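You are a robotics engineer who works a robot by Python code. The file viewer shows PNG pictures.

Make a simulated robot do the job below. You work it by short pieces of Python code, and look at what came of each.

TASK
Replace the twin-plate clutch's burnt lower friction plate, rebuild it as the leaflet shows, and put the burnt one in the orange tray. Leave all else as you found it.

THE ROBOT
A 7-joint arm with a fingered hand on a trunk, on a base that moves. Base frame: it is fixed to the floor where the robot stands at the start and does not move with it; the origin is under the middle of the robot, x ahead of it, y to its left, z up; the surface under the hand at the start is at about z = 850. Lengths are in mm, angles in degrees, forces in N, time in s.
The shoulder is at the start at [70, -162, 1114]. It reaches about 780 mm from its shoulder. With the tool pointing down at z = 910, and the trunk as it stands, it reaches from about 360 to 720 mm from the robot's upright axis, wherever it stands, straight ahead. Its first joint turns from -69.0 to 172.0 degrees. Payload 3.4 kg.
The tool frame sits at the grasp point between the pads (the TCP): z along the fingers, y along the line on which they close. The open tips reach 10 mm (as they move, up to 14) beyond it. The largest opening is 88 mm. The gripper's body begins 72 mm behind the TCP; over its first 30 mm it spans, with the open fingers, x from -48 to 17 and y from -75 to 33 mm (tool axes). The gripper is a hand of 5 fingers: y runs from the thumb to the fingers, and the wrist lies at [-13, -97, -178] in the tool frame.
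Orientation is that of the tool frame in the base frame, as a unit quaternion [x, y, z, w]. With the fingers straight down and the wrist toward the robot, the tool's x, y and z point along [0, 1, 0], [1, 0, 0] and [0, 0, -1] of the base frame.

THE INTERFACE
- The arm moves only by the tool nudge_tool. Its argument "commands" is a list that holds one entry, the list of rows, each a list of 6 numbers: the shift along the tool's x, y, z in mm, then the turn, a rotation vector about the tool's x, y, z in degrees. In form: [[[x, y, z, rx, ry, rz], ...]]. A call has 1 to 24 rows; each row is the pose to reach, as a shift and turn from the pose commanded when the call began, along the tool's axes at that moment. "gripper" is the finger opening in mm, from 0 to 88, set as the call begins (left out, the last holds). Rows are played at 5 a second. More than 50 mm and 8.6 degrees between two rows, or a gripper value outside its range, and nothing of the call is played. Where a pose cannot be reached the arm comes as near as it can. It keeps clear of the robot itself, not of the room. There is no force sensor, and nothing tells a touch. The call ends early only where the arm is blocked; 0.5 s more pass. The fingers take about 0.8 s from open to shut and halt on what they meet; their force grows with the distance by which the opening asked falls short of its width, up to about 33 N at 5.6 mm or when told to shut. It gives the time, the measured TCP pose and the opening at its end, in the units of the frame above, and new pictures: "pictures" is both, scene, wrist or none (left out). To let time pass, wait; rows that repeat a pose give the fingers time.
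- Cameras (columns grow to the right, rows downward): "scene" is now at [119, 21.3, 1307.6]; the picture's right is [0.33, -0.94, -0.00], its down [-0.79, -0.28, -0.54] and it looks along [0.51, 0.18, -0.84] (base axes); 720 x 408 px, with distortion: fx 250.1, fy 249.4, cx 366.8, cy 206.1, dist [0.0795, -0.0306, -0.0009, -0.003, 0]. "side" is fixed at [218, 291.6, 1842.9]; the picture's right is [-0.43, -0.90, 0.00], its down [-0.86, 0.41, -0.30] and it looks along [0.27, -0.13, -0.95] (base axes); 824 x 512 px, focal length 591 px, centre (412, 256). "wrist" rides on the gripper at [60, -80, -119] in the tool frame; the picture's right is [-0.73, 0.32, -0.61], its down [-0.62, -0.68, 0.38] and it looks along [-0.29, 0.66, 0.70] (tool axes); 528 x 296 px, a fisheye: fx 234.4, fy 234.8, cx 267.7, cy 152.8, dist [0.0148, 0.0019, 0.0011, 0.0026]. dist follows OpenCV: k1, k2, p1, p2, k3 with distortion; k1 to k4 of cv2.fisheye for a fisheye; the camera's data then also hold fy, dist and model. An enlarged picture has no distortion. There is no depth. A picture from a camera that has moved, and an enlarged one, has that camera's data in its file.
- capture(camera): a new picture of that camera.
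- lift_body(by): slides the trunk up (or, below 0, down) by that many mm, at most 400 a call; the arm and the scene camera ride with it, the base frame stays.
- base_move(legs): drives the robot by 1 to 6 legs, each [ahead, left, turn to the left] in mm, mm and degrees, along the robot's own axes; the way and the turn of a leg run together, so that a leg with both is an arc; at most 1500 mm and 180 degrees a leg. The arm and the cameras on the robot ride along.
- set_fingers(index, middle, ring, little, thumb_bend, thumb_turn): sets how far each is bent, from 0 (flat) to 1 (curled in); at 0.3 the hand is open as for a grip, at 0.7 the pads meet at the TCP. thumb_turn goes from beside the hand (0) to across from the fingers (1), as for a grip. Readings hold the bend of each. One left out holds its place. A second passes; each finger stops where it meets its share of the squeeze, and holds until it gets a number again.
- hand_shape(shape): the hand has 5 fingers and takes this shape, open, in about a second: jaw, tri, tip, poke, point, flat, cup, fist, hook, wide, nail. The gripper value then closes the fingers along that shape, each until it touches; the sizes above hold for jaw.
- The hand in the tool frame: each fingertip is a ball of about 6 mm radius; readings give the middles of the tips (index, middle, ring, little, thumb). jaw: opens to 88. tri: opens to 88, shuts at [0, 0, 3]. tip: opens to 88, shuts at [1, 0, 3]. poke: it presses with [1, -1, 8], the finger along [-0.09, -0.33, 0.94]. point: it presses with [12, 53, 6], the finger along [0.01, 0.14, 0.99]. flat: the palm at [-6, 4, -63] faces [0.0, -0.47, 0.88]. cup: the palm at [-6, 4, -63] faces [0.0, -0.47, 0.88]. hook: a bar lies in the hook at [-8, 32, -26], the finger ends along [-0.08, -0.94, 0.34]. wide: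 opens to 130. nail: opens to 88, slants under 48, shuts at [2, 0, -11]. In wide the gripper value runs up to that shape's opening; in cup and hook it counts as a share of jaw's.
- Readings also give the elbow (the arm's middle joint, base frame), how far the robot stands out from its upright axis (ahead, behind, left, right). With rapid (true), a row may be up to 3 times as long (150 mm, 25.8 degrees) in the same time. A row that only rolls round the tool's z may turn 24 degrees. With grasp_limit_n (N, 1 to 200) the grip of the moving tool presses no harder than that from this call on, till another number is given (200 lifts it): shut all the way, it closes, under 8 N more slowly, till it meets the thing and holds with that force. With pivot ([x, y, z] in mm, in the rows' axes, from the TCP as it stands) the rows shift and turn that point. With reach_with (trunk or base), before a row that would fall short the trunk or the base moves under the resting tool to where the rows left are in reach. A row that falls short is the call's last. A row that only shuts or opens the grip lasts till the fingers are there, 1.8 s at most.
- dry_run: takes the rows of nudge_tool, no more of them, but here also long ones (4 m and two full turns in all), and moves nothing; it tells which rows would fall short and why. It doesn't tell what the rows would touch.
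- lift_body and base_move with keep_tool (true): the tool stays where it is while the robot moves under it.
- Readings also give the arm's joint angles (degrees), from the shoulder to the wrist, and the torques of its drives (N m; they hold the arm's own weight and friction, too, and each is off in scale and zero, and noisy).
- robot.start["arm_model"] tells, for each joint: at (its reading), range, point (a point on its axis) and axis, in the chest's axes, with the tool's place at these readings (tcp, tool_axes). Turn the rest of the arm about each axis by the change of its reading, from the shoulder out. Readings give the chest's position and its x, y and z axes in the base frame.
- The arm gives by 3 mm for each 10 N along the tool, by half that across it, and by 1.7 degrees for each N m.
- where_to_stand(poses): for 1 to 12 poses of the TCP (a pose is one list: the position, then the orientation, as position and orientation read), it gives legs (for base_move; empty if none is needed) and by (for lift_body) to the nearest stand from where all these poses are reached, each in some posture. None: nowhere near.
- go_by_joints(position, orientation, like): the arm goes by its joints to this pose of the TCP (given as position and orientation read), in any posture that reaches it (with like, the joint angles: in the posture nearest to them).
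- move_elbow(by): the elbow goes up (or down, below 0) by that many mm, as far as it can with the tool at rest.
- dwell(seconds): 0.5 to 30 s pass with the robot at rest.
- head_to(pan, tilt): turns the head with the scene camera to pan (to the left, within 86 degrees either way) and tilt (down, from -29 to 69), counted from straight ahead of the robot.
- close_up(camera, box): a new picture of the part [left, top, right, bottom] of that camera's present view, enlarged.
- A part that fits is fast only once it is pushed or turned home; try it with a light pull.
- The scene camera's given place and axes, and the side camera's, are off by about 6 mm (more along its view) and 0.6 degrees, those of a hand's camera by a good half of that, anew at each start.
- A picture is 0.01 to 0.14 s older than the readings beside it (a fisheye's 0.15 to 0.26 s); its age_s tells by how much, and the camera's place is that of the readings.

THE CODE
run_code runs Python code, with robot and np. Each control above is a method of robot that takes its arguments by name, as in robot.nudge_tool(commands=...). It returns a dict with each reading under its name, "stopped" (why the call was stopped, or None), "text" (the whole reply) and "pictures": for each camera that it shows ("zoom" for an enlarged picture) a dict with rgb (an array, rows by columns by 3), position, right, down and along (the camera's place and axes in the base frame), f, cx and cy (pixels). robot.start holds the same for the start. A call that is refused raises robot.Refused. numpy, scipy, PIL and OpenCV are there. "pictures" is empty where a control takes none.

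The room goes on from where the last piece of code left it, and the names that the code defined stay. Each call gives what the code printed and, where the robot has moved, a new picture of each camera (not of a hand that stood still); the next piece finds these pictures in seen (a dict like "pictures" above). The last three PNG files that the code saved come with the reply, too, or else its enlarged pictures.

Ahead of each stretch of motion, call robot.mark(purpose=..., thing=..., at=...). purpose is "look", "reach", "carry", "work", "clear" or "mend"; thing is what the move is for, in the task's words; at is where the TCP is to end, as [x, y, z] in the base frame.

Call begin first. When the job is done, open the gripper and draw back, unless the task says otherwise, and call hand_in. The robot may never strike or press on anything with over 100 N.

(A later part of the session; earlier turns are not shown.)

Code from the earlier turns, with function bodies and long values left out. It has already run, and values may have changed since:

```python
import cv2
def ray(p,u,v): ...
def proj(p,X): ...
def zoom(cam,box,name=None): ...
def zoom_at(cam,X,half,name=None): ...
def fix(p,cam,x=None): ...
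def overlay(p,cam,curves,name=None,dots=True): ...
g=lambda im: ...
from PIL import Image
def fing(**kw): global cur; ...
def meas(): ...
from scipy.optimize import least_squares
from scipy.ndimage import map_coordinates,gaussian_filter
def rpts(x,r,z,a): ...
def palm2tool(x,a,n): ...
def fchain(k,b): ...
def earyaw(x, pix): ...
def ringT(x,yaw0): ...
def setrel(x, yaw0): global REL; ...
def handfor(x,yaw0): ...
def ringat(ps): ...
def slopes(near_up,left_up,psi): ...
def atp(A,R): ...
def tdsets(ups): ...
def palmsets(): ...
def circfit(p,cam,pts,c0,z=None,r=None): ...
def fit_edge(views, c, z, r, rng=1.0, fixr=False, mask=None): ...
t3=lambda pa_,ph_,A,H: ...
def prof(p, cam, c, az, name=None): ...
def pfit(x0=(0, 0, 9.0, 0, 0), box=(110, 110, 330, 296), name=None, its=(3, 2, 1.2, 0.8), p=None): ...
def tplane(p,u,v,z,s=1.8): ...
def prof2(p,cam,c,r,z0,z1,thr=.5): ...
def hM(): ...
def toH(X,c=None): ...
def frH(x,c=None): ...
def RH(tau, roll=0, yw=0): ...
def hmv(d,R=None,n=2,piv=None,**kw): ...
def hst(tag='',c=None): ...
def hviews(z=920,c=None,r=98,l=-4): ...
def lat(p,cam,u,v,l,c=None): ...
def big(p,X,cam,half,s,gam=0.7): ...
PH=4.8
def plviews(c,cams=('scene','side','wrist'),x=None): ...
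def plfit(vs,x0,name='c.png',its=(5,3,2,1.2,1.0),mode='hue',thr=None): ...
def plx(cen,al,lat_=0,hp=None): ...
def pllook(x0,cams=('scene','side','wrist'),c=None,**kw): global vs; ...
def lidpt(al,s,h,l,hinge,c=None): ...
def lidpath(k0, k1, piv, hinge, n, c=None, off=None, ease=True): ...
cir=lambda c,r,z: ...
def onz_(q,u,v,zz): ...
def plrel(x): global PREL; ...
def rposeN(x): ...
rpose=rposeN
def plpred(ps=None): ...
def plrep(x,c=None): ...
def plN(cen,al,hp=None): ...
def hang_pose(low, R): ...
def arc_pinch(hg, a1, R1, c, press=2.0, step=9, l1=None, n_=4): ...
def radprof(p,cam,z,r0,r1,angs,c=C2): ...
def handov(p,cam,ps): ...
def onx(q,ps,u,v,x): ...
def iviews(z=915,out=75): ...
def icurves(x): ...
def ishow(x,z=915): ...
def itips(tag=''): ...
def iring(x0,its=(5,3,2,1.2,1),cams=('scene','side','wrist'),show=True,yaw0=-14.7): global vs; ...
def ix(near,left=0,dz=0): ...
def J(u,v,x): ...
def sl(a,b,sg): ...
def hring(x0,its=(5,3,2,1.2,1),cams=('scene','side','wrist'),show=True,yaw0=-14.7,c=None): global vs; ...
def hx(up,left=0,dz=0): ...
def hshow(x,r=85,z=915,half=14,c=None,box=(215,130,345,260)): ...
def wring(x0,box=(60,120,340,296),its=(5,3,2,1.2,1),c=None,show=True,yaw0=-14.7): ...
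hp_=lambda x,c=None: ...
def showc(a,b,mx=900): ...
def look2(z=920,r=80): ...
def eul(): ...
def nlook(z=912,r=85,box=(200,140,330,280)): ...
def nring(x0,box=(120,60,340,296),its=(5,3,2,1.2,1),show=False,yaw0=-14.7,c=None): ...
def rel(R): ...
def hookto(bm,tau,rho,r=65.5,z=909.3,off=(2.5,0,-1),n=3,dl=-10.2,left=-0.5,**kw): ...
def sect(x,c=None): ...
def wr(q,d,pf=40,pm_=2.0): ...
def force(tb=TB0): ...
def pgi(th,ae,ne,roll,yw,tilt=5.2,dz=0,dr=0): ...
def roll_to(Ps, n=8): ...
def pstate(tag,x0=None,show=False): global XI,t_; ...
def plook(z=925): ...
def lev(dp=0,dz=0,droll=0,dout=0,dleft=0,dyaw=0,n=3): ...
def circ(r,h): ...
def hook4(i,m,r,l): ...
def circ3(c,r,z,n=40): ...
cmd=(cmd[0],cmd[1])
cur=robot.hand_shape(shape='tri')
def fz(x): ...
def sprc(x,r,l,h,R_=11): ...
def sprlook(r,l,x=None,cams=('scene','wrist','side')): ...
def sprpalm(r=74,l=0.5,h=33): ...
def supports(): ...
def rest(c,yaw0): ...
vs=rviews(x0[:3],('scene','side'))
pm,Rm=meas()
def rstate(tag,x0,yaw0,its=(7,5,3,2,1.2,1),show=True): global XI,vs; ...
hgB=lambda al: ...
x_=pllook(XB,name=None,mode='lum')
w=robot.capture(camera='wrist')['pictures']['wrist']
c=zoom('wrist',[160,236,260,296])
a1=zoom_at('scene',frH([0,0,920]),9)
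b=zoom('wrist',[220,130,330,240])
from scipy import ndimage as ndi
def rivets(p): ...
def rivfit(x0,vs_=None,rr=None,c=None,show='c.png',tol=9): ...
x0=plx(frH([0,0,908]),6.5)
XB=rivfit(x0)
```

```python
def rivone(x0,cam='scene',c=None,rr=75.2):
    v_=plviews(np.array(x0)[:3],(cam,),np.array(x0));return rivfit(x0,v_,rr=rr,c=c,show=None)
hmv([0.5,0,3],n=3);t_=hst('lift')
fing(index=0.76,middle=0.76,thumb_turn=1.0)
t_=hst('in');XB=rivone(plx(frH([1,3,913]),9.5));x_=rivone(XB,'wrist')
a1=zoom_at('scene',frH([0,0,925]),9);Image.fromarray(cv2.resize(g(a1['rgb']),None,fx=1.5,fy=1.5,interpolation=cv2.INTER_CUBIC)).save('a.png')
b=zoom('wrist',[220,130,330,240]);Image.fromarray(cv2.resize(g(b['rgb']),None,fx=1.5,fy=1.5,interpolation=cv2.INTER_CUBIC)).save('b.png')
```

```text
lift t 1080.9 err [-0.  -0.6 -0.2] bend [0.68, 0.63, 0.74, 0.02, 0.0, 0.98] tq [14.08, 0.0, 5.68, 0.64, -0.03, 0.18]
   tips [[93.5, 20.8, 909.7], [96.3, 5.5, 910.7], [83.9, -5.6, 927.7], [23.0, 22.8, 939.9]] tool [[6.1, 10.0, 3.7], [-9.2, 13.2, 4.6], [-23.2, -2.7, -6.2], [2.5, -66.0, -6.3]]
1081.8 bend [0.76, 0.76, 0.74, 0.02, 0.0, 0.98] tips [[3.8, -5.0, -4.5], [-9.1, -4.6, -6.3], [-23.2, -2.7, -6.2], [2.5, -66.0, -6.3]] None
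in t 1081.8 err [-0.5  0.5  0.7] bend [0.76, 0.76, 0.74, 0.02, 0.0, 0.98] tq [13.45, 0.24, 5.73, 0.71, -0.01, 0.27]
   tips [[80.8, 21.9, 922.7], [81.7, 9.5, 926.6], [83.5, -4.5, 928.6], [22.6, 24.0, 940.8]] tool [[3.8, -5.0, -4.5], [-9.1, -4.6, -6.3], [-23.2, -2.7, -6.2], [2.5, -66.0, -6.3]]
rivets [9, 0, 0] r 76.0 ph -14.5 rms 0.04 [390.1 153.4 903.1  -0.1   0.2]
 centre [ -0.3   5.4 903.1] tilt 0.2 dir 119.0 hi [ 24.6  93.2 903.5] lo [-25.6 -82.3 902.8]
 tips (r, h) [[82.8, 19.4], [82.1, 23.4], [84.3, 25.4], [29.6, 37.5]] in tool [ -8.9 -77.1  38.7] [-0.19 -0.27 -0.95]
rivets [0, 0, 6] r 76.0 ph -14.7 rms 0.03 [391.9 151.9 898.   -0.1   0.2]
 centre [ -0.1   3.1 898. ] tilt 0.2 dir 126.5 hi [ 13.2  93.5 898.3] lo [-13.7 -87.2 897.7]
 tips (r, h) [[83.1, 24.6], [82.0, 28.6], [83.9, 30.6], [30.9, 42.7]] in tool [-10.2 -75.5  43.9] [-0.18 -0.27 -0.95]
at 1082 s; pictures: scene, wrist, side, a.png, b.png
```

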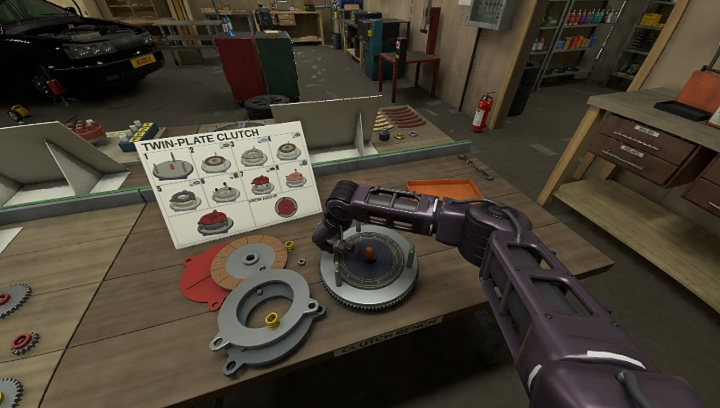

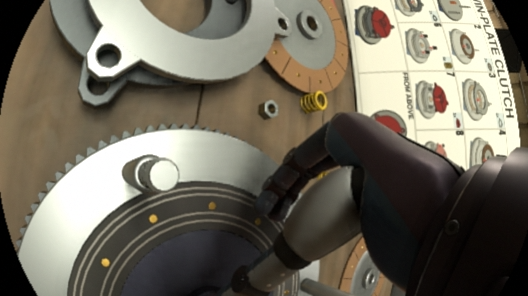

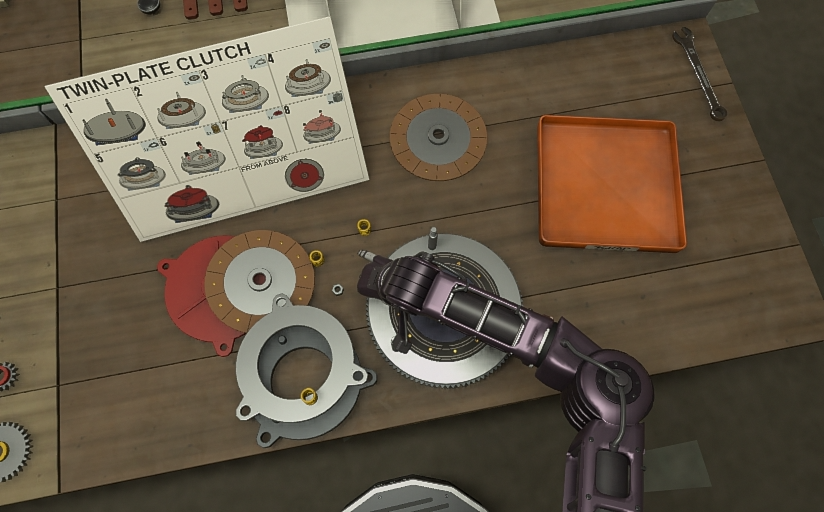

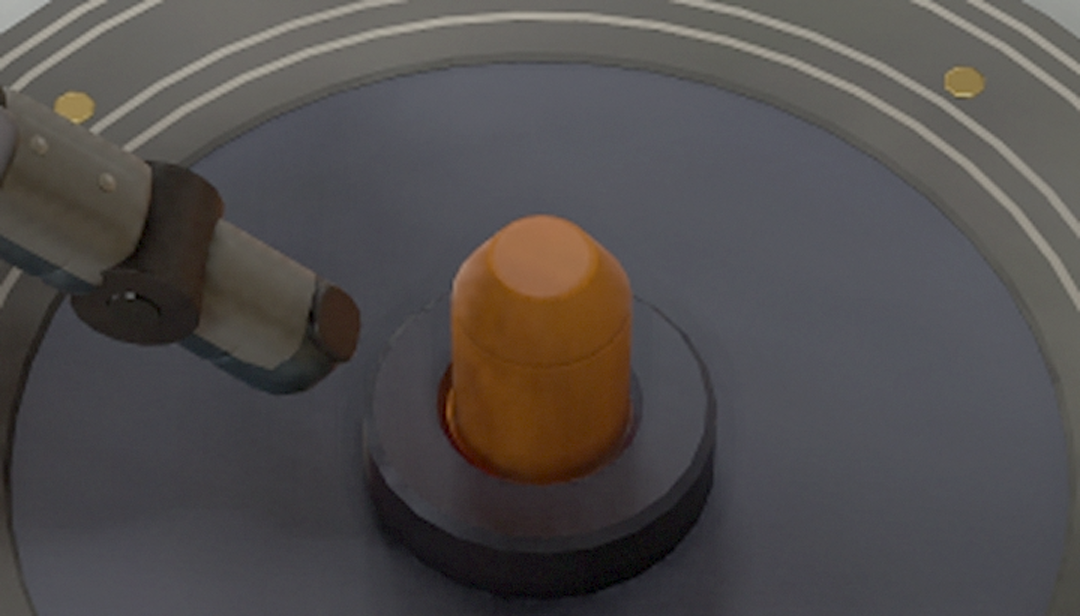

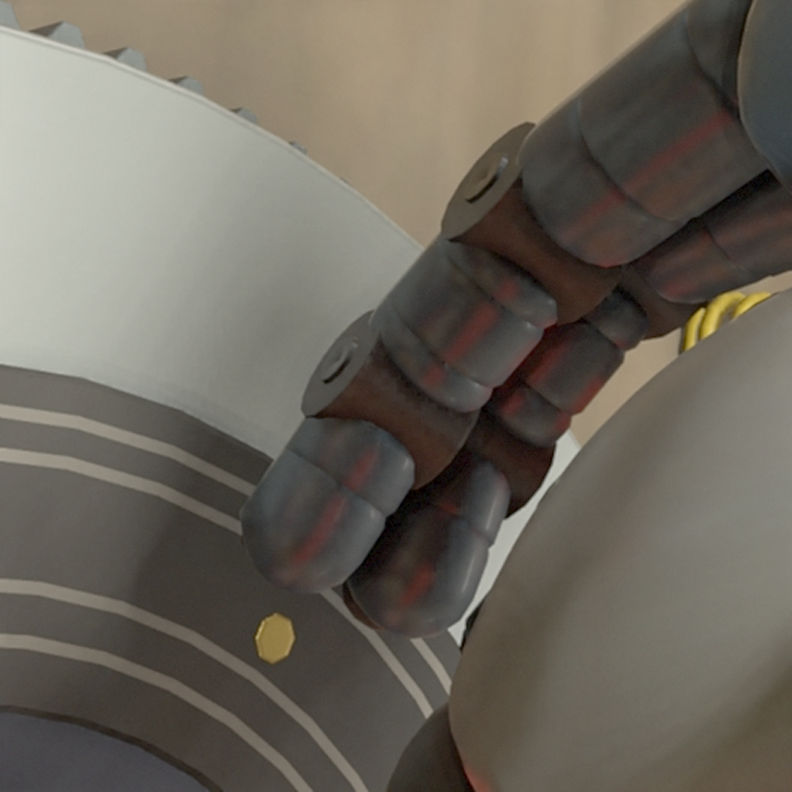

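```python
q=fix(a1,'scene');im=a1['rgb'];print(im.shape)
an=np.linspace(0,2*np.pi,90)
def circ_(c,r,z): return np.c_[c[0]+r*np.cos(an),c[1]+r*np.sin(an),np.full(len(an),z)]
# pixel picks (in the 1.5x picture)
def bp(u,v,z):
    o,d=ray(q,u/1.5,v/1.5);return o+d*(z-o[2])/d[2]
print('cam',q['position'],q['along'])
A=bp(543,257,934.7);print('pin top',A)
for nm,(u,v),r in (('line',(541,367),10.0),('bore front',(541,482),11.0),('hub front top',(541,540),19.3),('hub front chamfer',(541,553),20.2),('hub foot',(541,597),20.2)):
    o,d=ray(q,u/1.5,v/1.5);ts=np.linspace(300,900,60001);P=o+ts[:,None]*d;rr_=np.hypot(*(P[:,:2]-A[:2]).T);i=np.argmax(rr_<r);print(nm,P[i].round(2))
print('widths',np.linalg.norm(bp(452,330,925)-bp(632,330,925)),np.linalg.norm(bp(490,257,934.7)-bp(597,257,934.7)),np.linalg.norm(bp(437,410,910)-bp(641,410,910)),np.linalg.norm(bp(362,430,910)-bp(717,430,910)))
zz=zoom_at('side',[699.9,8,860],6);z2=zoom_at('side',[574,412,872],6);z3=zoom_at('scene',[574,412,872],6)
Image.fromarray(np.hstack([cv2.resize(g(x['rgb']),None,fx=500/x['rgb'].shape[0],fy=500/x['rgb'].shape[0],interpolation=cv2.INTER_CUBIC) for x in(zz,z2)])).save('a.png')
Image.fromarray(cv2.resize(g(z3['rgb']),None,fx=1.5,fy=1.5,interpolation=cv2.INTER_CUBIC)).save('b.png')
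```

```text
(411, 720, 3)
cam [  42.49  370.15 1425.41] [ 0.65 -0.4  -0.64]
pin top [394.45 150.15 934.7 ]
line [386.08 155.63 928.14]
bore front [385.23 156.15 909.44]
hub front top [378.18 160.55 909.9 ]
hub front chamfer [377.42 161.02 908.77]
hub foot [377.42 161.02 900.91]
widths 19.9444610111751 11.771574816083243 22.970175824032033 39.8394018783102
at 1082 s; pictures: a.png, b.png
```

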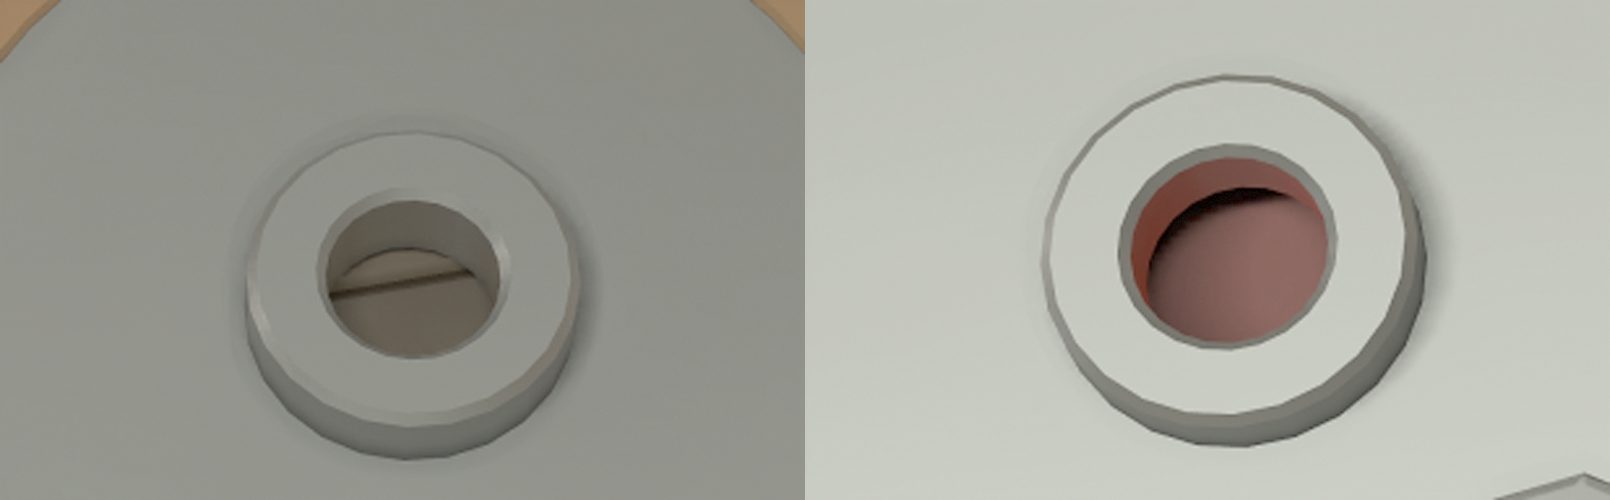

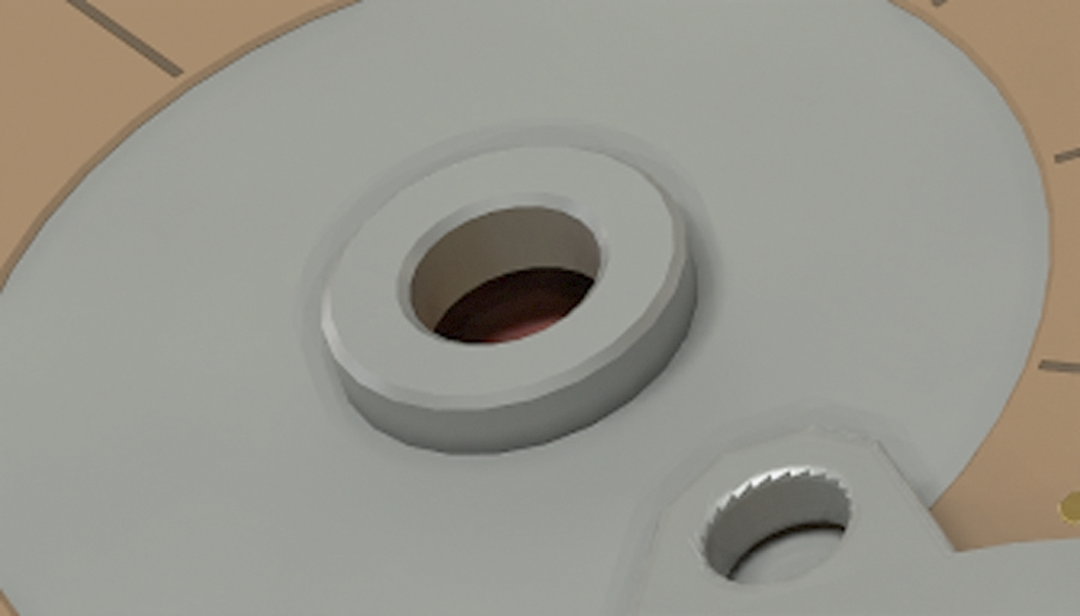

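```python
robot.mark(purpose='mend',thing='burnt friction plate (take its rim again)',at=[float(x) for x in frH([95,17,905])])
t_=hst('start')
HK=np.array(cur['fingertips'][2])
hmv([102-t_[2,0],-3-t_[2,1],930-t_[2,2]],RH(10),n=4,piv=HK)
fing(index=0.0,middle=0.0,ring=0.745,thumb_turn=1.0)
t_=hst('open')
assert max(cur['bend'][:2])<0.15
hmv([99-t_[2,0],-3-t_[2,1],907.2-t_[2,2]],n=4)
t_=hst('near');hmv([95.6-t_[2,0],0,905.6-t_[2,2]],n=2)
t_=hst('touch')
robot.mark(purpose='work',thing='burnt friction plate (nail under its rim)',at=[float(x) for x in cmd[0]+hM()@[-11,0,-6]])
hmv([0,0,-3.8],n=2);t_=hst('down')
hmv([-2,0,-2.0],n=2);t_=hst('press')
hmv([-9,0,-0.5],n=4);t_=hst('pull')
hmv([-1,0,3.5],RH(19),n=4,piv=[-20.7,-1,-3.9]);t_=hst('pitch')
hmv([-0.5,0,18],n=8);t_=hst('lift')
XB=rivone(plx(frH([1,3,911]),5.5));x_=rivone(XB,'wrist')
pm,Rm=meas()
for tau,ro in((19,0),(15,0),(13,2),(13,15),(16,15)):
    R_=RH(tau,ro);p_=pm+Rm@np.array(cur['fingertips'][2])-R_@np.array(cur['fingertips'][2])
    for k in 'im': print(tau,ro,k,[(b_,*(lambda h:(round(float(np.hypot(*h[:2]))),round(float(h[2]),1)))(toH(p_+R_@palm2tool(*fchain(k,b_)[3])))) for b_ in(.35,.42,.5,.6,.66,.7,.74,.78)])
```

```text
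start t 1081.8 err [-0.5  0.5  0.7] bend [0.76, 0.76, 0.74, 0.02, 0.0, 0.98] tq [13.45, 0.24, 5.73, 0.71, -0.01, 0.27]
   tips [[80.8, 21.9, 922.7], [81.7, 9.5, 926.6], [83.5, -4.5, 928.6], [22.6, 24.0, 940.8]] tool [[3.8, -5.0, -4.5], [-9.1, -4.6, -6.3], [-23.2, -2.7, -6.2], [2.5, -66.0, -6.3]]
1084.2 bend [0.29, 0.21, 0.74, 0.02, 0.0, 0.98] tips [[7.5, 50.2, 2.1], [-9.1, 62.3, 3.7], [-23.2, -2.7, -6.2], [2.5, -66.0, -6.3]] None
open t 1084.2 err [-1.8 -0.8  0.7] bend [0.29, 0.21, 0.74, 0.02, 0.0, 0.98] tq [13.93, 0.5, 5.54, 1.01, 0.19, 0.32]
   tips [[151.3, 26.5, 912.5], [163.0, 9.9, 908.8], [100.8, -4.3, 930.0], [38.4, 21.3, 941.2]] tool [[7.5, 50.2, 2.1], [-9.1, 62.3, 3.7], [-23.2, -2.7, -6.2], [2.5, -66.0, -6.3]]
Traceback (most recent call last):
  File "code479", line 7, in <module>
    assert max(cur['bend'][:2])<0.15
           ^^^^^^^^^^^^^^^^^^^^^^^^^
AssertionError
at 1084 s; pictures: scene, wrist, side
```

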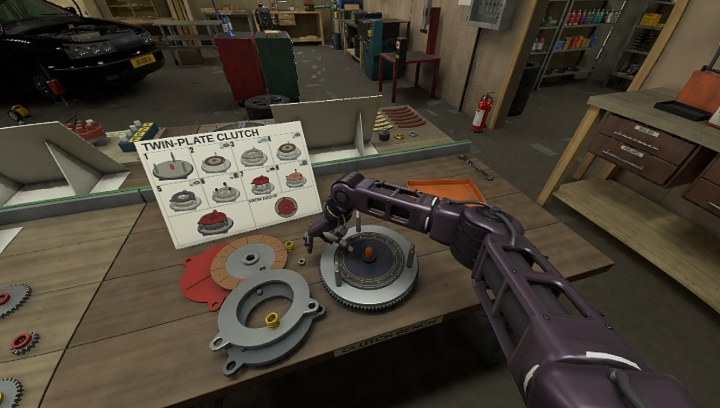

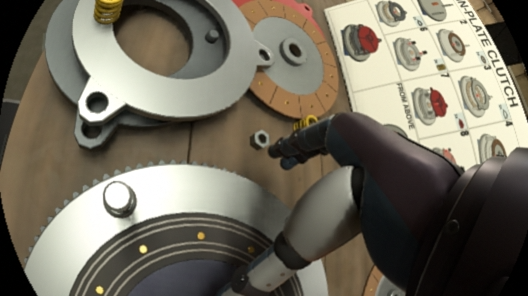

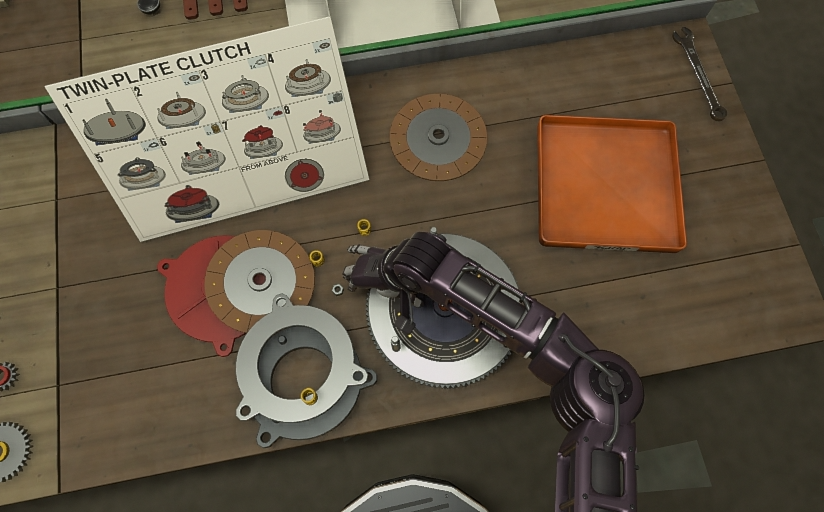

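```python
hmv([99-t_[2,0],-3-t_[2,1],907.2-t_[2,2]],n=5)
t_=hst('near');assert max(cur['bend'][:2])<0.25
hmv([95.6-t_[2,0],0,905.6-t_[2,2]],n=2)
t_=hst('touch')
robot.mark(purpose='work',thing='burnt friction plate (nail under its rim)',at=[float(x) for x in cmd[0]+hM()@[-11,0,-6]])
hmv([0,0,-3.8],n=2);t_=hst('down')
hmv([-2,0,-2.0],n=2);t_=hst('press')
hmv([-9,0,-0.5],n=4);t_=hst('pull')
hmv([-1,0,3.5],RH(19),n=4,piv=[-20.7,-1,-3.9]);t_=hst('pitch')
hmv([-0.5,0,18],n=8);t_=hst('lift')
XB=rivone(plx(frH([1,3,911]),5.5));x_=rivone(XB,'wrist')
pm,Rm=meas()
for tau,ro in((19,0),(15,0),(13,2),(13,15),(16,15)):
    R_=RH(tau,ro);p_=pm+Rm@np.array(cur['fingertips'][2])-R_@np.array(cur['fingertips'][2])
    for k in 'im': print(tau,ro,k,[(b_,*(lambda h:(round(float(np.hypot(*h[:2]))),round(float(h[2]),1)))(toH(p_+R_@palm2tool(*fchain(k,b_)[3])))) for b_ in(.35,.42,.5,.6,.66,.7,.74,.78)])
```

```text
near t 1085.8 err [-2.6 -0.8  0.5] bend [0.03, 0.0, 0.74, 0.02, 0.0, 0.98] tq [13.75, -0.4, 5.49, 0.89, 0.22, 0.29]
   tips [[179.7, 31.2, 903.9], [190.1, 11.1, 901.1], [98.3, -3.0, 907.1], [35.9, 22.6, 918.2]] tool [[10.8, 78.1, -17.5], [-9.3, 88.8, -16.5], [-23.2, -2.7, -6.2], [2.5, -66.0, -6.3]]
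touch t 1086.6 err [-1.9  0.9  0.7] bend [0.0, 0.0, 0.74, 0.02, 0.0, 0.98] tq [13.37, 0.35, 5.43, 1.06, 0.26, 0.32]
   tips [[181.0, 32.0, 904.9], [188.1, 12.8, 899.8], [96.3, -1.3, 905.8], [33.9, 24.3, 917.0]] tool [[9.9, 80.9, -20.3], [-9.3, 88.8, -16.5], [-23.2, -2.7, -6.2], [2.5, -66.0, -6.3]]
down t 1087.3 err [-1.3 -0.7  1.3] bend [0.0, 0.0, 0.74, 0.02, 0.0, 0.98] tq [13.22, 0.5, 5.39, 1.08, 0.16, 0.41]
   tips [[180.7, 30.8, 901.5], [187.6, 11.1, 895.1], [96.8, -3.0, 902.5], [34.5, 22.7, 913.8]] tool [[10.4, 80.1, -20.1], [-9.3, 88.0, -15.0], [-23.2, -2.7, -6.2], [2.5, -66.0, -6.3]]
press t 1088.0 err [-0.5 -0.7  2.2] bend [0.0, 0.0, 0.74, 0.02, 0.0, 0.98] tq [13.0, 0.76, 5.13, 1.28, 0.14, 0.31]
   tips [[178.2, 28.7, 899.2], [188.0, 11.1, 894.1], [95.7, -3.0, 901.5], [33.3, 22.6, 912.6]] tool [[8.3, 79.0, -18.4], [-9.4, 89.5, -15.1], [-23.2, -2.7, -6.2], [2.5, -66.0, -6.3]]
pull t 1089.2 err [3.3 1.4 3.6] bend [0.0, 0.0, 0.73, 0.02, 0.0, 0.98] tq [10.32, 4.08, 3.3, -1.23, -0.45, -1.11]
   tips [[172.9, 31.4, 900.3], [182.1, 13.9, 896.4], [92.8, -0.8, 900.5], [28.0, 24.3, 913.3]] tool [[8.3, 79.0, -18.4], [-9.3, 88.6, -16.1], [-23.2, -0.2, -4.7], [2.5, -66.0, -6.3]]
pitch t 1090.6 err [5.2 0.9 1.8] bend [0.0, 0.0, 0.73, 0.02, 0.0, 0.98] tq [13.86, 5.71, 4.22, -0.57, -0.41, -1.87]
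   tips [[174.0, 32.8, 890.4], [179.6, 14.0, 881.8], [94.0, -1.1, 901.6], [31.8, 23.6, 924.7]] tool [[9.9, 79.8, -19.8], [-9.0, 87.6, -13.3], [-23.0, 0.0, -4.4], [2.5, -66.0, -6.3]]
lift t 1092.7 err [ 3.7  1.3 -0. ] bend [0.0, 0.0, 0.73, 0.02, 0.0, 0.98] tq [15.3, 4.81, 4.89, -0.74, -0.51, -1.55]
   tips [[173.9, 32.5, 906.4], [178.4, 13.1, 898.6], [92.1, -1.7, 918.0], [29.8, 24.3, 941.1]] tool [[9.6, 81.5, -20.5], [-9.8, 88.2, -14.6], [-24.0, 0.2, -4.8], [2.5, -66.0, -6.3]]
rivets [12, 0, 0] r 76.0 ph -14.6 rms 0.04 [390.9 153.4 912.8   4.7   4.5]
 centre [  0.3   4.9 912.8] tilt 6.5 dir 43.4 hi [ 91.    2.7 923.2] lo [-90.4   7.6 902.5]
 tips (r, h) [[173.9, -25.9], [175.5, -34.3], [92.0, -5.3], [37.8, 24.8]] in tool [-16.7 -84.9  30. ] [ 0.01 -0.43 -0.9 ]
rivets [0, 0, 7] r 76.0 ph -14.6 rms 0.04 [393.5 151.9 907.2   4.2   4.1]
 centre [  1.1   2.  907.2] tilt 5.8 dir 44.3 hi [ 91.9   0.6 916.4] lo [-89.8   3.1 897.9]
 tips (r, h) [[174.5, -18.1], [175.9, -26.4], [91.7, 1.6], [39.0, 30.9]] in tool [-19.6 -82.3  35.1] [ 0.01 -0.42 -0.91]
19 0 i [(0.35, 173, 903.4), (0.42, 159, 894.7), (0.5, 141, 890.8), (0.6, 117, 895.4), (0.66, 106, 902.8), (0.7, 100, 909.2), (0.74, 95, 916.5), (0.78, 91, 924.4)]
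19 0 m [(0.35, 172, 899.5), (0.42, 158, 891.6), (0.5, 139, 888.6), (0.6, 116, 894.5), (0.66, 104, 902.5), (0.7, 98, 909.2), (0.74, 94, 916.7), (0.78, 91, 924.6)]
15 0 i [(0.35, 174, 908.9), (0.42, 161, 899.3), (0.5, 142, 894.0), (0.6, 119, 897.0), (0.66, 107, 903.6), (0.7, 100, 909.5), (0.74, 95, 916.5), (0.78, 91, 924.0)]
15 0 m [(0.35, 174, 905.1), (0.42, 159, 896.2), (0.5, 141, 891.9), (0.6, 117, 896.1), (0.66, 105, 903.3), (0.7, 99, 909.6), (0.74, 94, 916.7), (0.78, 90, 924.4)]
13 2 i [(0.35, 174, 910.8), (0.42, 161, 900.7), (0.5, 143, 894.8), (0.6, 120, 896.9), (0.66, 107, 903.0), (0.7, 100, 908.7), (0.74, 95, 915.4), (0.78, 91, 922.9)]
13 2 m [(0.35, 174, 907.3), (0.42, 160, 897.9), (0.5, 141, 893.0), (0.6, 118, 896.4), (0.66, 106, 903.1), (0.7, 99, 909.2), (0.74, 94, 916.1), (0.78, 90, 923.7)]
13 15 i [(0.35, 174, 904.7), (0.42, 160, 895.0), (0.5, 142, 889.2), (0.6, 118, 891.3), (0.66, 106, 897.2), (0.7, 100, 902.7), (0.74, 94, 909.2), (0.78, 91, 916.4)]
13 15 m [(0.35, 174, 903.7), (0.42, 160, 894.6), (0.5, 141, 889.9), (0.6, 117, 893.2), (0.66, 105, 899.7), (0.7, 99, 905.5), (0.74, 94, 912.2), (0.78, 90, 919.6)]
16 15 i [(0.35, 173, 900.7), (0.42, 159, 891.6), (0.5, 141, 886.8), (0.6, 117, 890.1), (0.66, 106, 896.6), (0.7, 99, 902.5), (0.74, 94, 909.3), (0.78, 91, 916.7)]
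16 15 m [(0.35, 173, 899.6), (0.42, 159, 891.3), (0.5, 140, 887.4), (0.6, 116, 891.9), (0.66, 105, 899.1), (0.7, 98, 905.2), (0.74, 94, 912.2), (0.78, 91, 919.7)]
at 1093 s; pictures: scene, wrist, side, 4725_zoom.png, 4728_zoom.png
```

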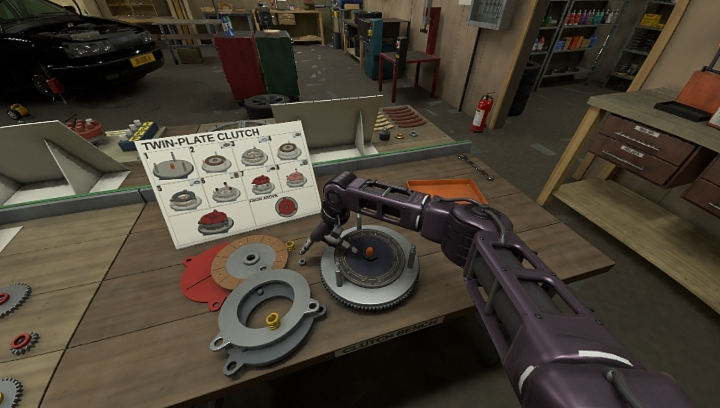

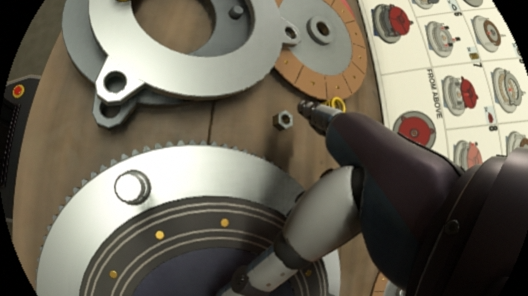

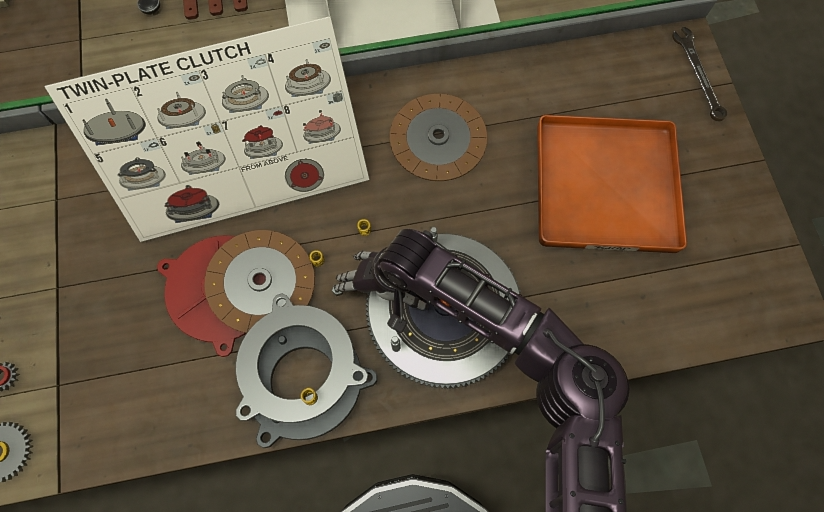

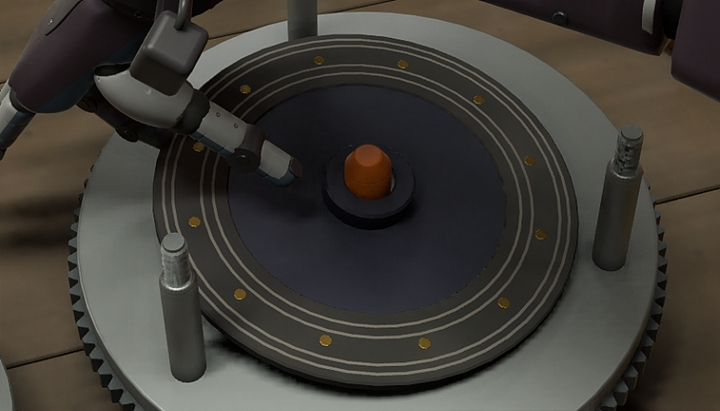

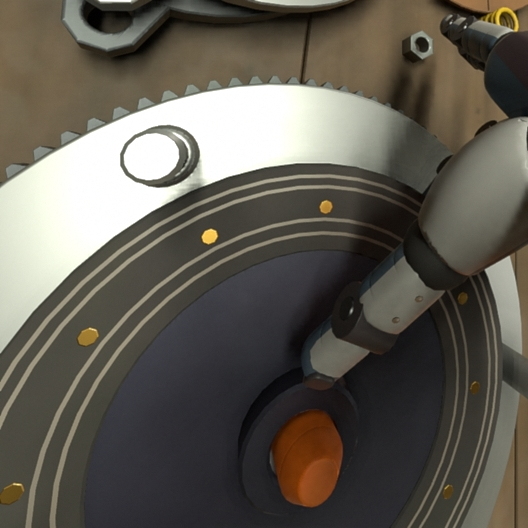

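```python
hmv([-0.7,0,3.3],RH(13),n=4,piv=[-23.5,0.5,-4.8]);t_=hst('flat')
XB=rivone(XB);
assert np.hypot(XB[3],XB[4])>6.0
fing(index=0.66,middle=0.66,thumb_turn=1.0);t_=hst('in')
XB=rivone(XB);x_=rivone(XB,'wrist')
b=zoom('wrist',[220,130,330,240]);Image.fromarray(cv2.resize(g(b['rgb']),None,fx=1.5,fy=1.5,interpolation=cv2.INTER_CUBIC)).save('b.png')
```

```text
flat t 1094.1 err [ 4.1  0.9 -0.2] bend [0.0, 0.0, 0.73, 0.02, 0.0, 0.98] tq [14.05, 5.95, 4.96, -1.26, -0.53, -1.88]
   tips [[174.2, 32.8, 917.9], [179.7, 13.5, 910.5], [93.7, -2.7, 920.6], [27.5, 23.4, 937.8]] tool [[9.6, 81.5, -20.5], [-9.8, 88.2, -14.6], [-24.6, 1.9, -4.7], [2.5, -66.0, -6.3]]
rivets [12, 0, 0] r 76.0 ph -14.6 rms 0.03 [390.9 153.4 913.6   5.2   4.8]
 centre [  0.3   4.9 913.6] tilt 7.1 dir 43.2 hi [ 90.9   1.8 924.8] lo [-90.2   7.6 902.4]
 tips (r, h) [[175.4, -17.0], [177.9, -25.1], [93.8, -4.5], [35.2, 20.7]] in tool [-15.6 -87.2  23.5] [ 0.01 -0.35 -0.94]
1095.4 bend [0.6, 0.4, 0.73, 0.02, 0.0, 0.98] tips [[6.5, 15.0, 4.8], [-10.0, 33.2, 11.7], [-24.2, -0.3, -4.8], [2.5, -66.0, -6.3]] None
in t 1095.4 err [5.3 1.5 1.5] bend [0.6, 0.4, 0.73, 0.02, 0.0, 0.98] tq [12.2, 6.95, 3.66, -1.7, -0.54, -2.6]
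   tips [[105.0, 29.2, 910.2], [121.5, 12.9, 899.4], [92.7, -1.7, 922.9], [28.6, 24.0, 939.1]] tool [[6.5, 15.0, 4.8], [-10.0, 33.2, 11.7], [-24.2, -0.3, -4.8], [2.5, -66.0, -6.3]]
rivets [12, 0, 0] r 76.0 ph -14.5 rms 0.08 [391.1 153.6 915.1   5.8   5.5]
 centre [  0.5   4.9 915.1] tilt 8.0 dir 43.5 hi [ 90.9   2.6 927.8] lo [-89.8   7.6 902.5]
 tips (r, h) [[105.6, -19.3], [117.9, -32.3], [92.6, -5.1], [36.5, 19.9]] in tool [-16.1 -88.3  23.3] [ 0.01 -0.36 -0.93]
rivets [0, 0, 7] r 76.0 ph -14.2 rms 0.73 [394.2 151.8 908.9   6.3   5.1]
 centre [  1.5   1.4 908.9] tilt 8.1 dir 38.9 hi [ 91.4  -7.9 921.8] lo [-88.4  11.2 896. ]
 tips (r, h) [[106.5, -12.9], [118.1, -26.1], [92.4, 1.0], [38.2, 26.4]] in tool [-19.6 -86.1  29.2] [ 0.02 -0.36 -0.93]
at 1095 s; pictures: scene, wrist, side, b.png
```

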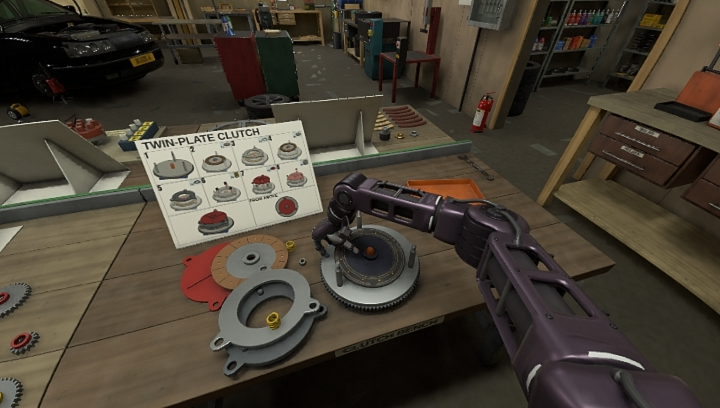

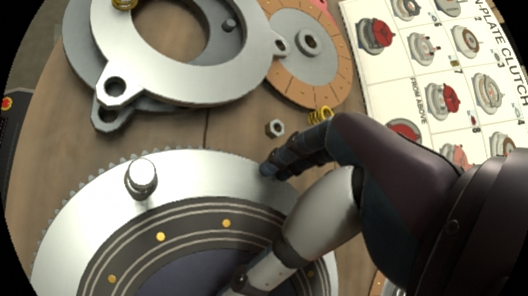

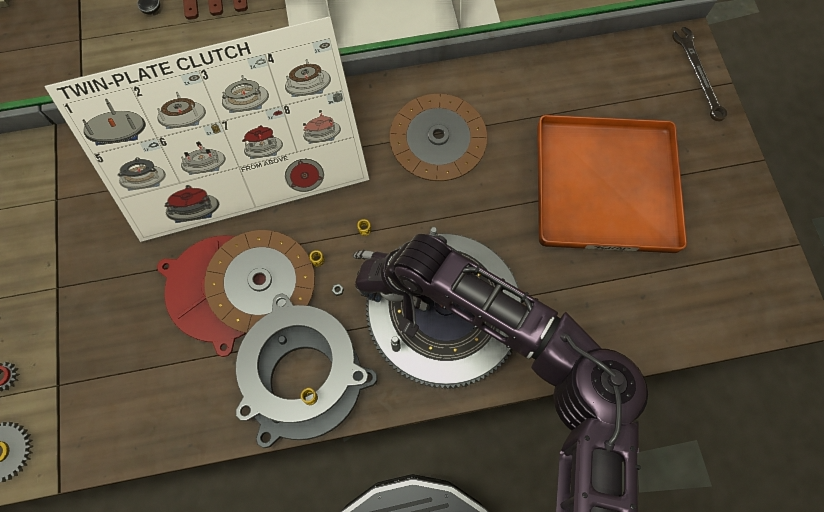

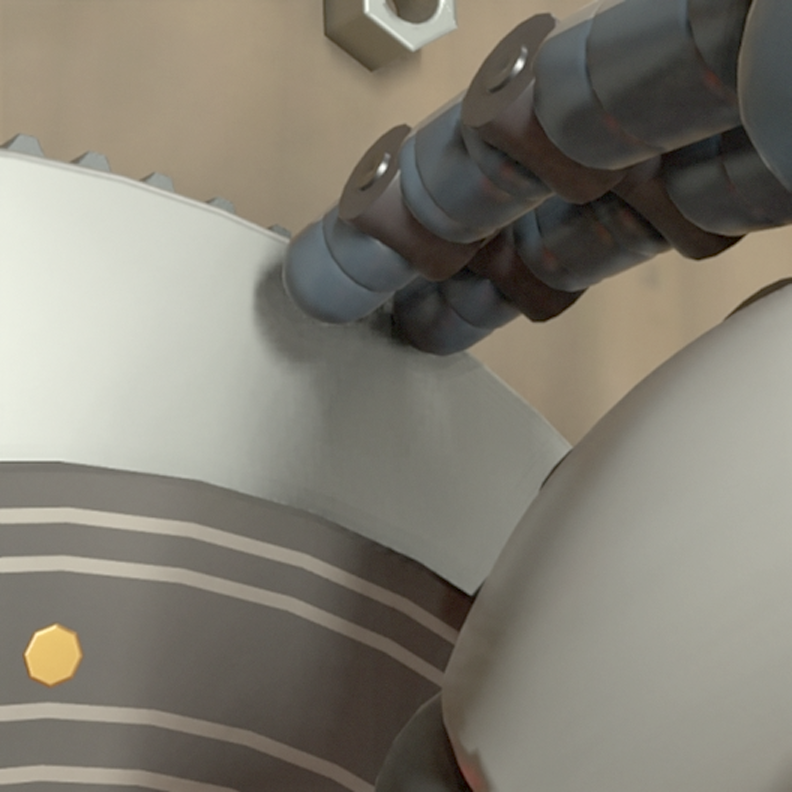

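```python
fing(index=0.69,middle=0.25,thumb_turn=1.0);t_=hst('mid off')
hmv([-1.5,-1.5,0.8],RH(14,13),n=5,piv=[-23.5,0.5,-4.8]);t_=hst('roll')
XB=rivone(XB)
assert np.hypot(XB[3],XB[4])>5.5
fing(index=0.75,thumb_turn=1.0);t_=hst('under')
XB=rivone(XB)
b=zoom('wrist',[230,150,320,240]);Image.fromarray(cv2.resize(g(b['rgb']),None,fx=1.5,fy=1.5,interpolation=cv2.INTER_CUBIC)).save('b.png')
a1=zoom_at('scene',frH([90,20,915]),10);Image.fromarray(cv2.resize(g(a1['rgb']),None,fx=1.5,fy=1.5,interpolation=cv2.INTER_CUBIC)).save('a.png')
```

```text
1096.8 bend [0.7, 0.25, 0.73, 0.02, 0.0, 0.98] tips [[5.8, 6.9, 2.8], [-9.7, 55.9, 6.4], [-22.1, 0.8, -5.3], [2.5, -66.0, -6.3]] None
mid off t 1096.8 err [4.4 1.  1.4] bend [0.7, 0.25, 0.73, 0.02, 0.0, 0.98] tq [12.18, 6.46, 3.51, -0.49, -0.21, -2.29]
   tips [[96.8, 27.8, 913.9], [143.9, 12.9, 899.3], [93.0, -0.1, 923.1], [27.8, 23.7, 939.2]] tool [[5.8, 6.9, 2.8], [-9.7, 55.9, 6.4], [-22.1, 0.8, -5.3], [2.5, -66.0, -6.3]]
roll t 1098.3 err [5.9 1.4 1.3] bend [0.7, 0.25, 0.73, 0.02, 0.0, 0.98] tq [11.91, 5.78, 3.86, -0.28, -0.05, -2.28]
   tips [[96.6, 24.1, 908.1], [143.5, 6.2, 896.5], [93.0, -0.3, 923.4], [28.0, 25.7, 934.8]] tool [[5.8, 6.9, 2.8], [-9.7, 55.9, 6.4], [-21.3, 0.8, -5.4], [2.5, -66.0, -6.3]]
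rivets [11, 0, 0] r 76.0 ph -13.7 rms 0.03 [391.  153.5 914.5   5.6   5.4]
 centre [  0.4   4.9 914.5] tilt 7.7 dir 43.9 hi [ 90.9   3.4 926.7] lo [-90.    6.7 902.2]
 tips (r, h) [[96.3, -19.1], [139.3, -36.9], [93.1, -3.6], [36.6, 16.5]] in tool [-12.8 -87.1  24.2] [-0.22 -0.37 -0.91]
1099.7 bend [0.75, 0.25, 0.73, 0.02, 0.0, 0.98] tips [[6.3, -3.9, -2.7], [-9.7, 55.9, 6.4], [-21.3, 0.8, -5.4], [2.5, -66.0, -6.3]] None
under t 1099.7 err [5.6 1.1 0.7] bend [0.75, 0.25, 0.73, 0.02, 0.0, 0.98] tq [12.39, 6.76, 3.95, -1.26, -0.47, -2.4]
   tips [[87.1, 25.8, 915.2], [143.2, 5.9, 895.9], [92.7, -0.6, 922.8], [27.7, 25.4, 934.2]] tool [[6.3, -3.9, -2.7], [-9.7, 55.9, 6.4], [-21.3, 0.8, -5.4], [2.5, -66.0, -6.3]]
rivets [11, 0, 0] r 76.0 ph -14.1 rms 0.05 [390.4 153.9 914.6   3.2   7. ]
 centre [  0.3   5.6 914.6] tilt 7.7 dir 65.3 hi [ 85.3  36.7 926.9] lo [-84.5 -25.8 902.3]
 tips (r, h) [[88.4, -11.3], [139.4, -36.5], [92.9, -3.2], [36.1, 15.1]] in tool [-11.9 -87.2  23.2] [-0.27 -0.36 -0.9 ]
at 1100 s; pictures: scene, wrist, side, b.png, a.png
```

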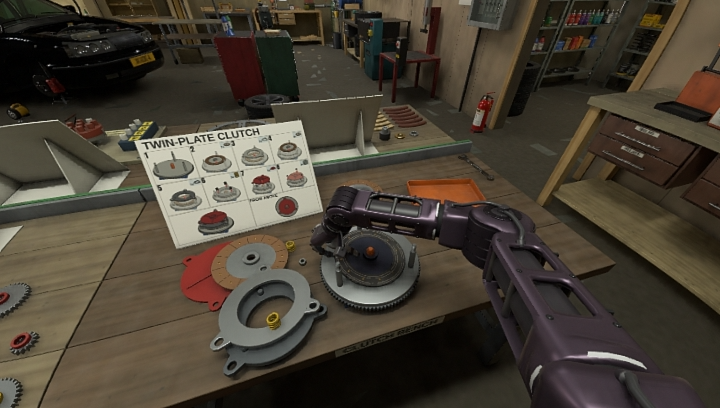

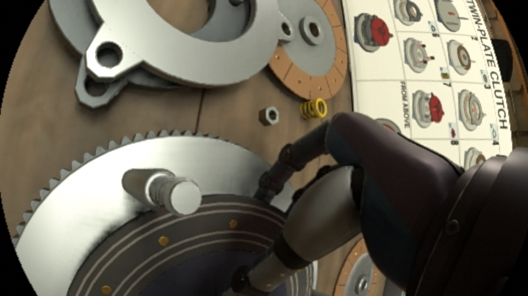

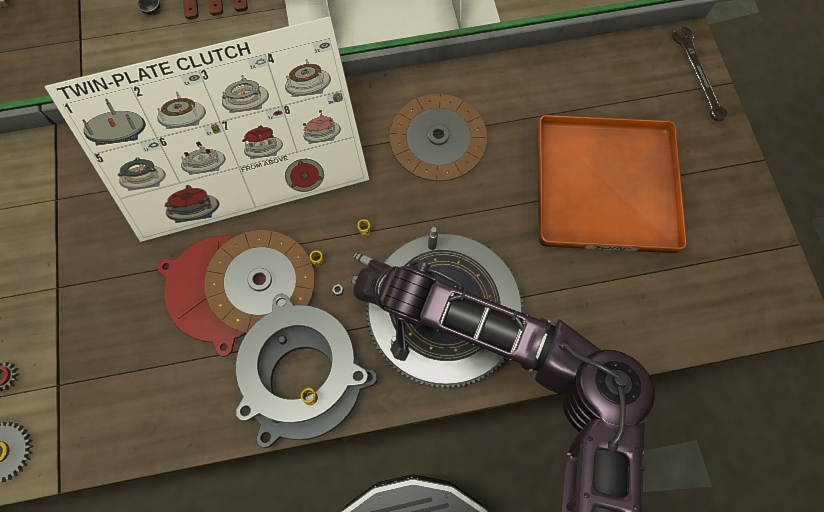

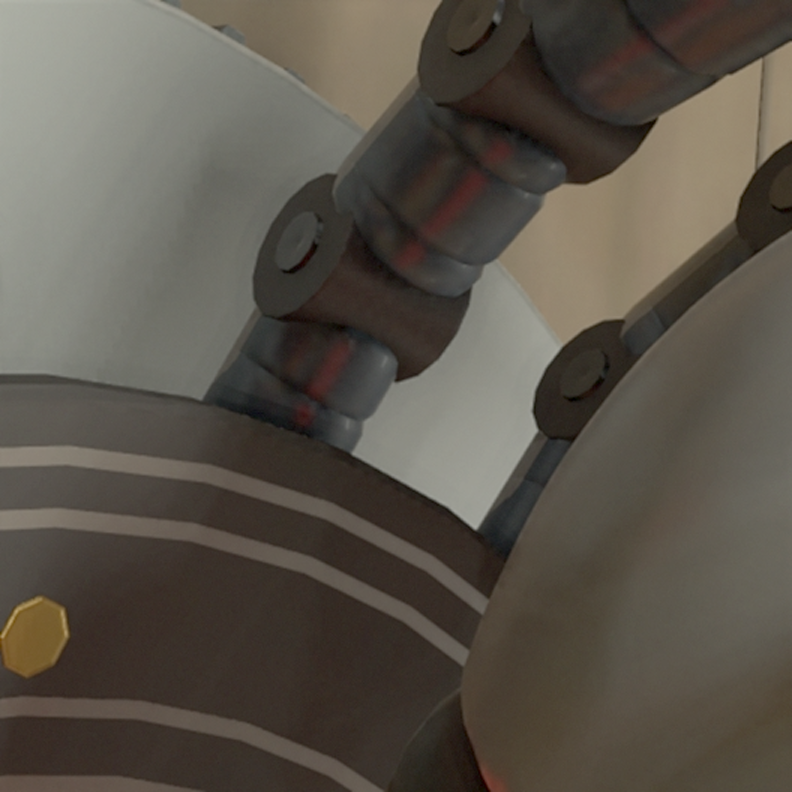

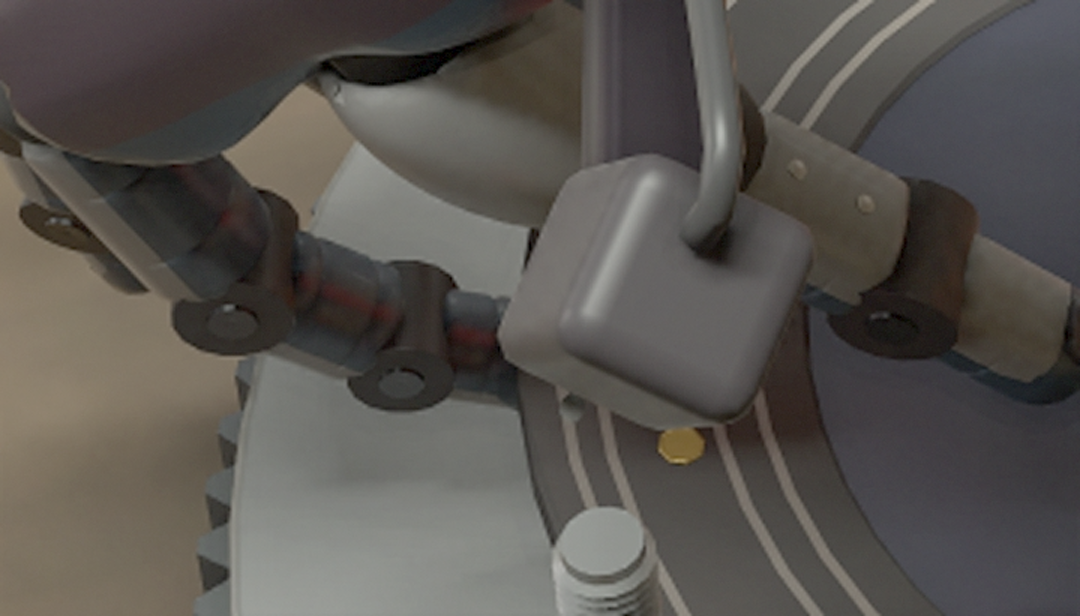

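```python
fing(ring=0.58,thumb_turn=1.0);t_=hst('ring off')
hmv([-7,0,0],n=4);t_=hst('deeper')
XB=rivone(XB)
assert np.hypot(XB[3],XB[4])>5.5
fing(ring=0.71,thumb_turn=1.0);t_=hst('ring under')
XB=rivone(XB)
b=zoom('wrist',[230,150,320,240]);Image.fromarray(cv2.resize(g(b['rgb']),None,fx=1.5,fy=1.5,interpolation=cv2.INTER_CUBIC)).save('b.png')
a1=zoom_at('scene',frH([0,0,925]),9);Image.fromarray(cv2.resize(g(a1['rgb']),None,fx=1.5,fy=1.5,interpolation=cv2.INTER_CUBIC)).save('a.png')
```

```text
1101.0 bend [0.74, 0.25, 0.57, 0.02, 0.0, 0.98] tips [[4.4, -3.2, -1.6], [-9.7, 55.9, 6.4], [-19.8, 20.8, -2.1], [2.5, -66.0, -6.3]] None
ring off t 1101.0 err [-1.8  0.2 -0.2] bend [0.74, 0.25, 0.57, 0.02, 0.0, 0.98] tq [15.15, 0.99, 6.65, 0.24, -0.32, 0.15]
   tips [[80.2, 22.8, 913.4], [135.6, 4.3, 894.8], [103.7, -1.9, 913.6], [20.5, 25.2, 933.4]] tool [[4.4, -3.2, -1.6], [-9.7, 55.9, 6.4], [-19.8, 20.8, -2.1], [2.5, -66.0, -6.3]]
deeper t 1102.4 err [ 2.1 -0.4  0.2] bend [0.75, 0.25, 0.57, 0.02, 0.0, 0.98] tq [14.76, 3.52, 6.52, 0.5, -0.25, -0.79]
   tips [[76.1, 22.4, 913.5], [132.5, 3.7, 895.4], [100.6, -2.5, 914.1], [17.4, 24.6, 933.8]] tool [[4.7, -4.1, -1.0], [-9.7, 55.9, 6.4], [-19.8, 20.8, -2.1], [2.5, -66.0, -6.3]]
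rivets [11, 0, 0] r 76.0 ph -14.6 rms 0.14 [391.1 153.5 915.3   3.8   7.8]
 centre [  0.5   4.9 915.3] tilt 8.6 dir 63.9 hi [ 85.8  34.4 929. ] lo [-84.9 -24.3 901.6]
 tips (r, h) [[76.5, -13.3], [127.9, -38.3], [99.3, -15.0], [28.2, 15.0]] in tool [-12.5 -76.9  19.6] [-0.27 -0.37 -0.89]
1103.7 bend [0.76, 0.25, 0.72, 0.02, 0.0, 0.98] tips [[4.2, -4.9, -4.2], [-9.7, 55.9, 6.4], [-24.1, 2.7, -2.0], [2.5, -66.0, -6.3]] None
ring under t 1103.7 err [ 1.9  0.6 -1.2] bend [0.76, 0.25, 0.72, 0.02, 0.0, 0.98] tq [17.85, 5.54, 8.25, -0.31, -1.09, -0.7]
   tips [[75.9, 23.7, 915.4], [132.3, 5.1, 893.6], [83.0, -4.7, 917.7], [17.3, 25.3, 932.7]] tool [[4.2, -4.9, -4.2], [-9.7, 55.9, 6.4], [-24.1, 2.7, -2.0], [2.5, -66.0, -6.3]]
rivets [11, 0, 0] r 76.0 ph -14.9 rms 0.26 [392.4 152.6 914.1   6.5   5.8]
 centre [  0.8   3.3 914.1] tilt 8.7 dir 41.8 hi [ 91.   -1.4 928. ] lo [-89.3   8.3 900.3]
 tips (r, h) [[77.2, -9.9], [126.9, -40.1], [82.1, -9.0], [29.0, 16.0]] in tool [-14.8 -76.4  20. ] [-0.21 -0.39 -0.9 ]
at 1104 s; pictures: scene, wrist, side, b.png, a.png
```

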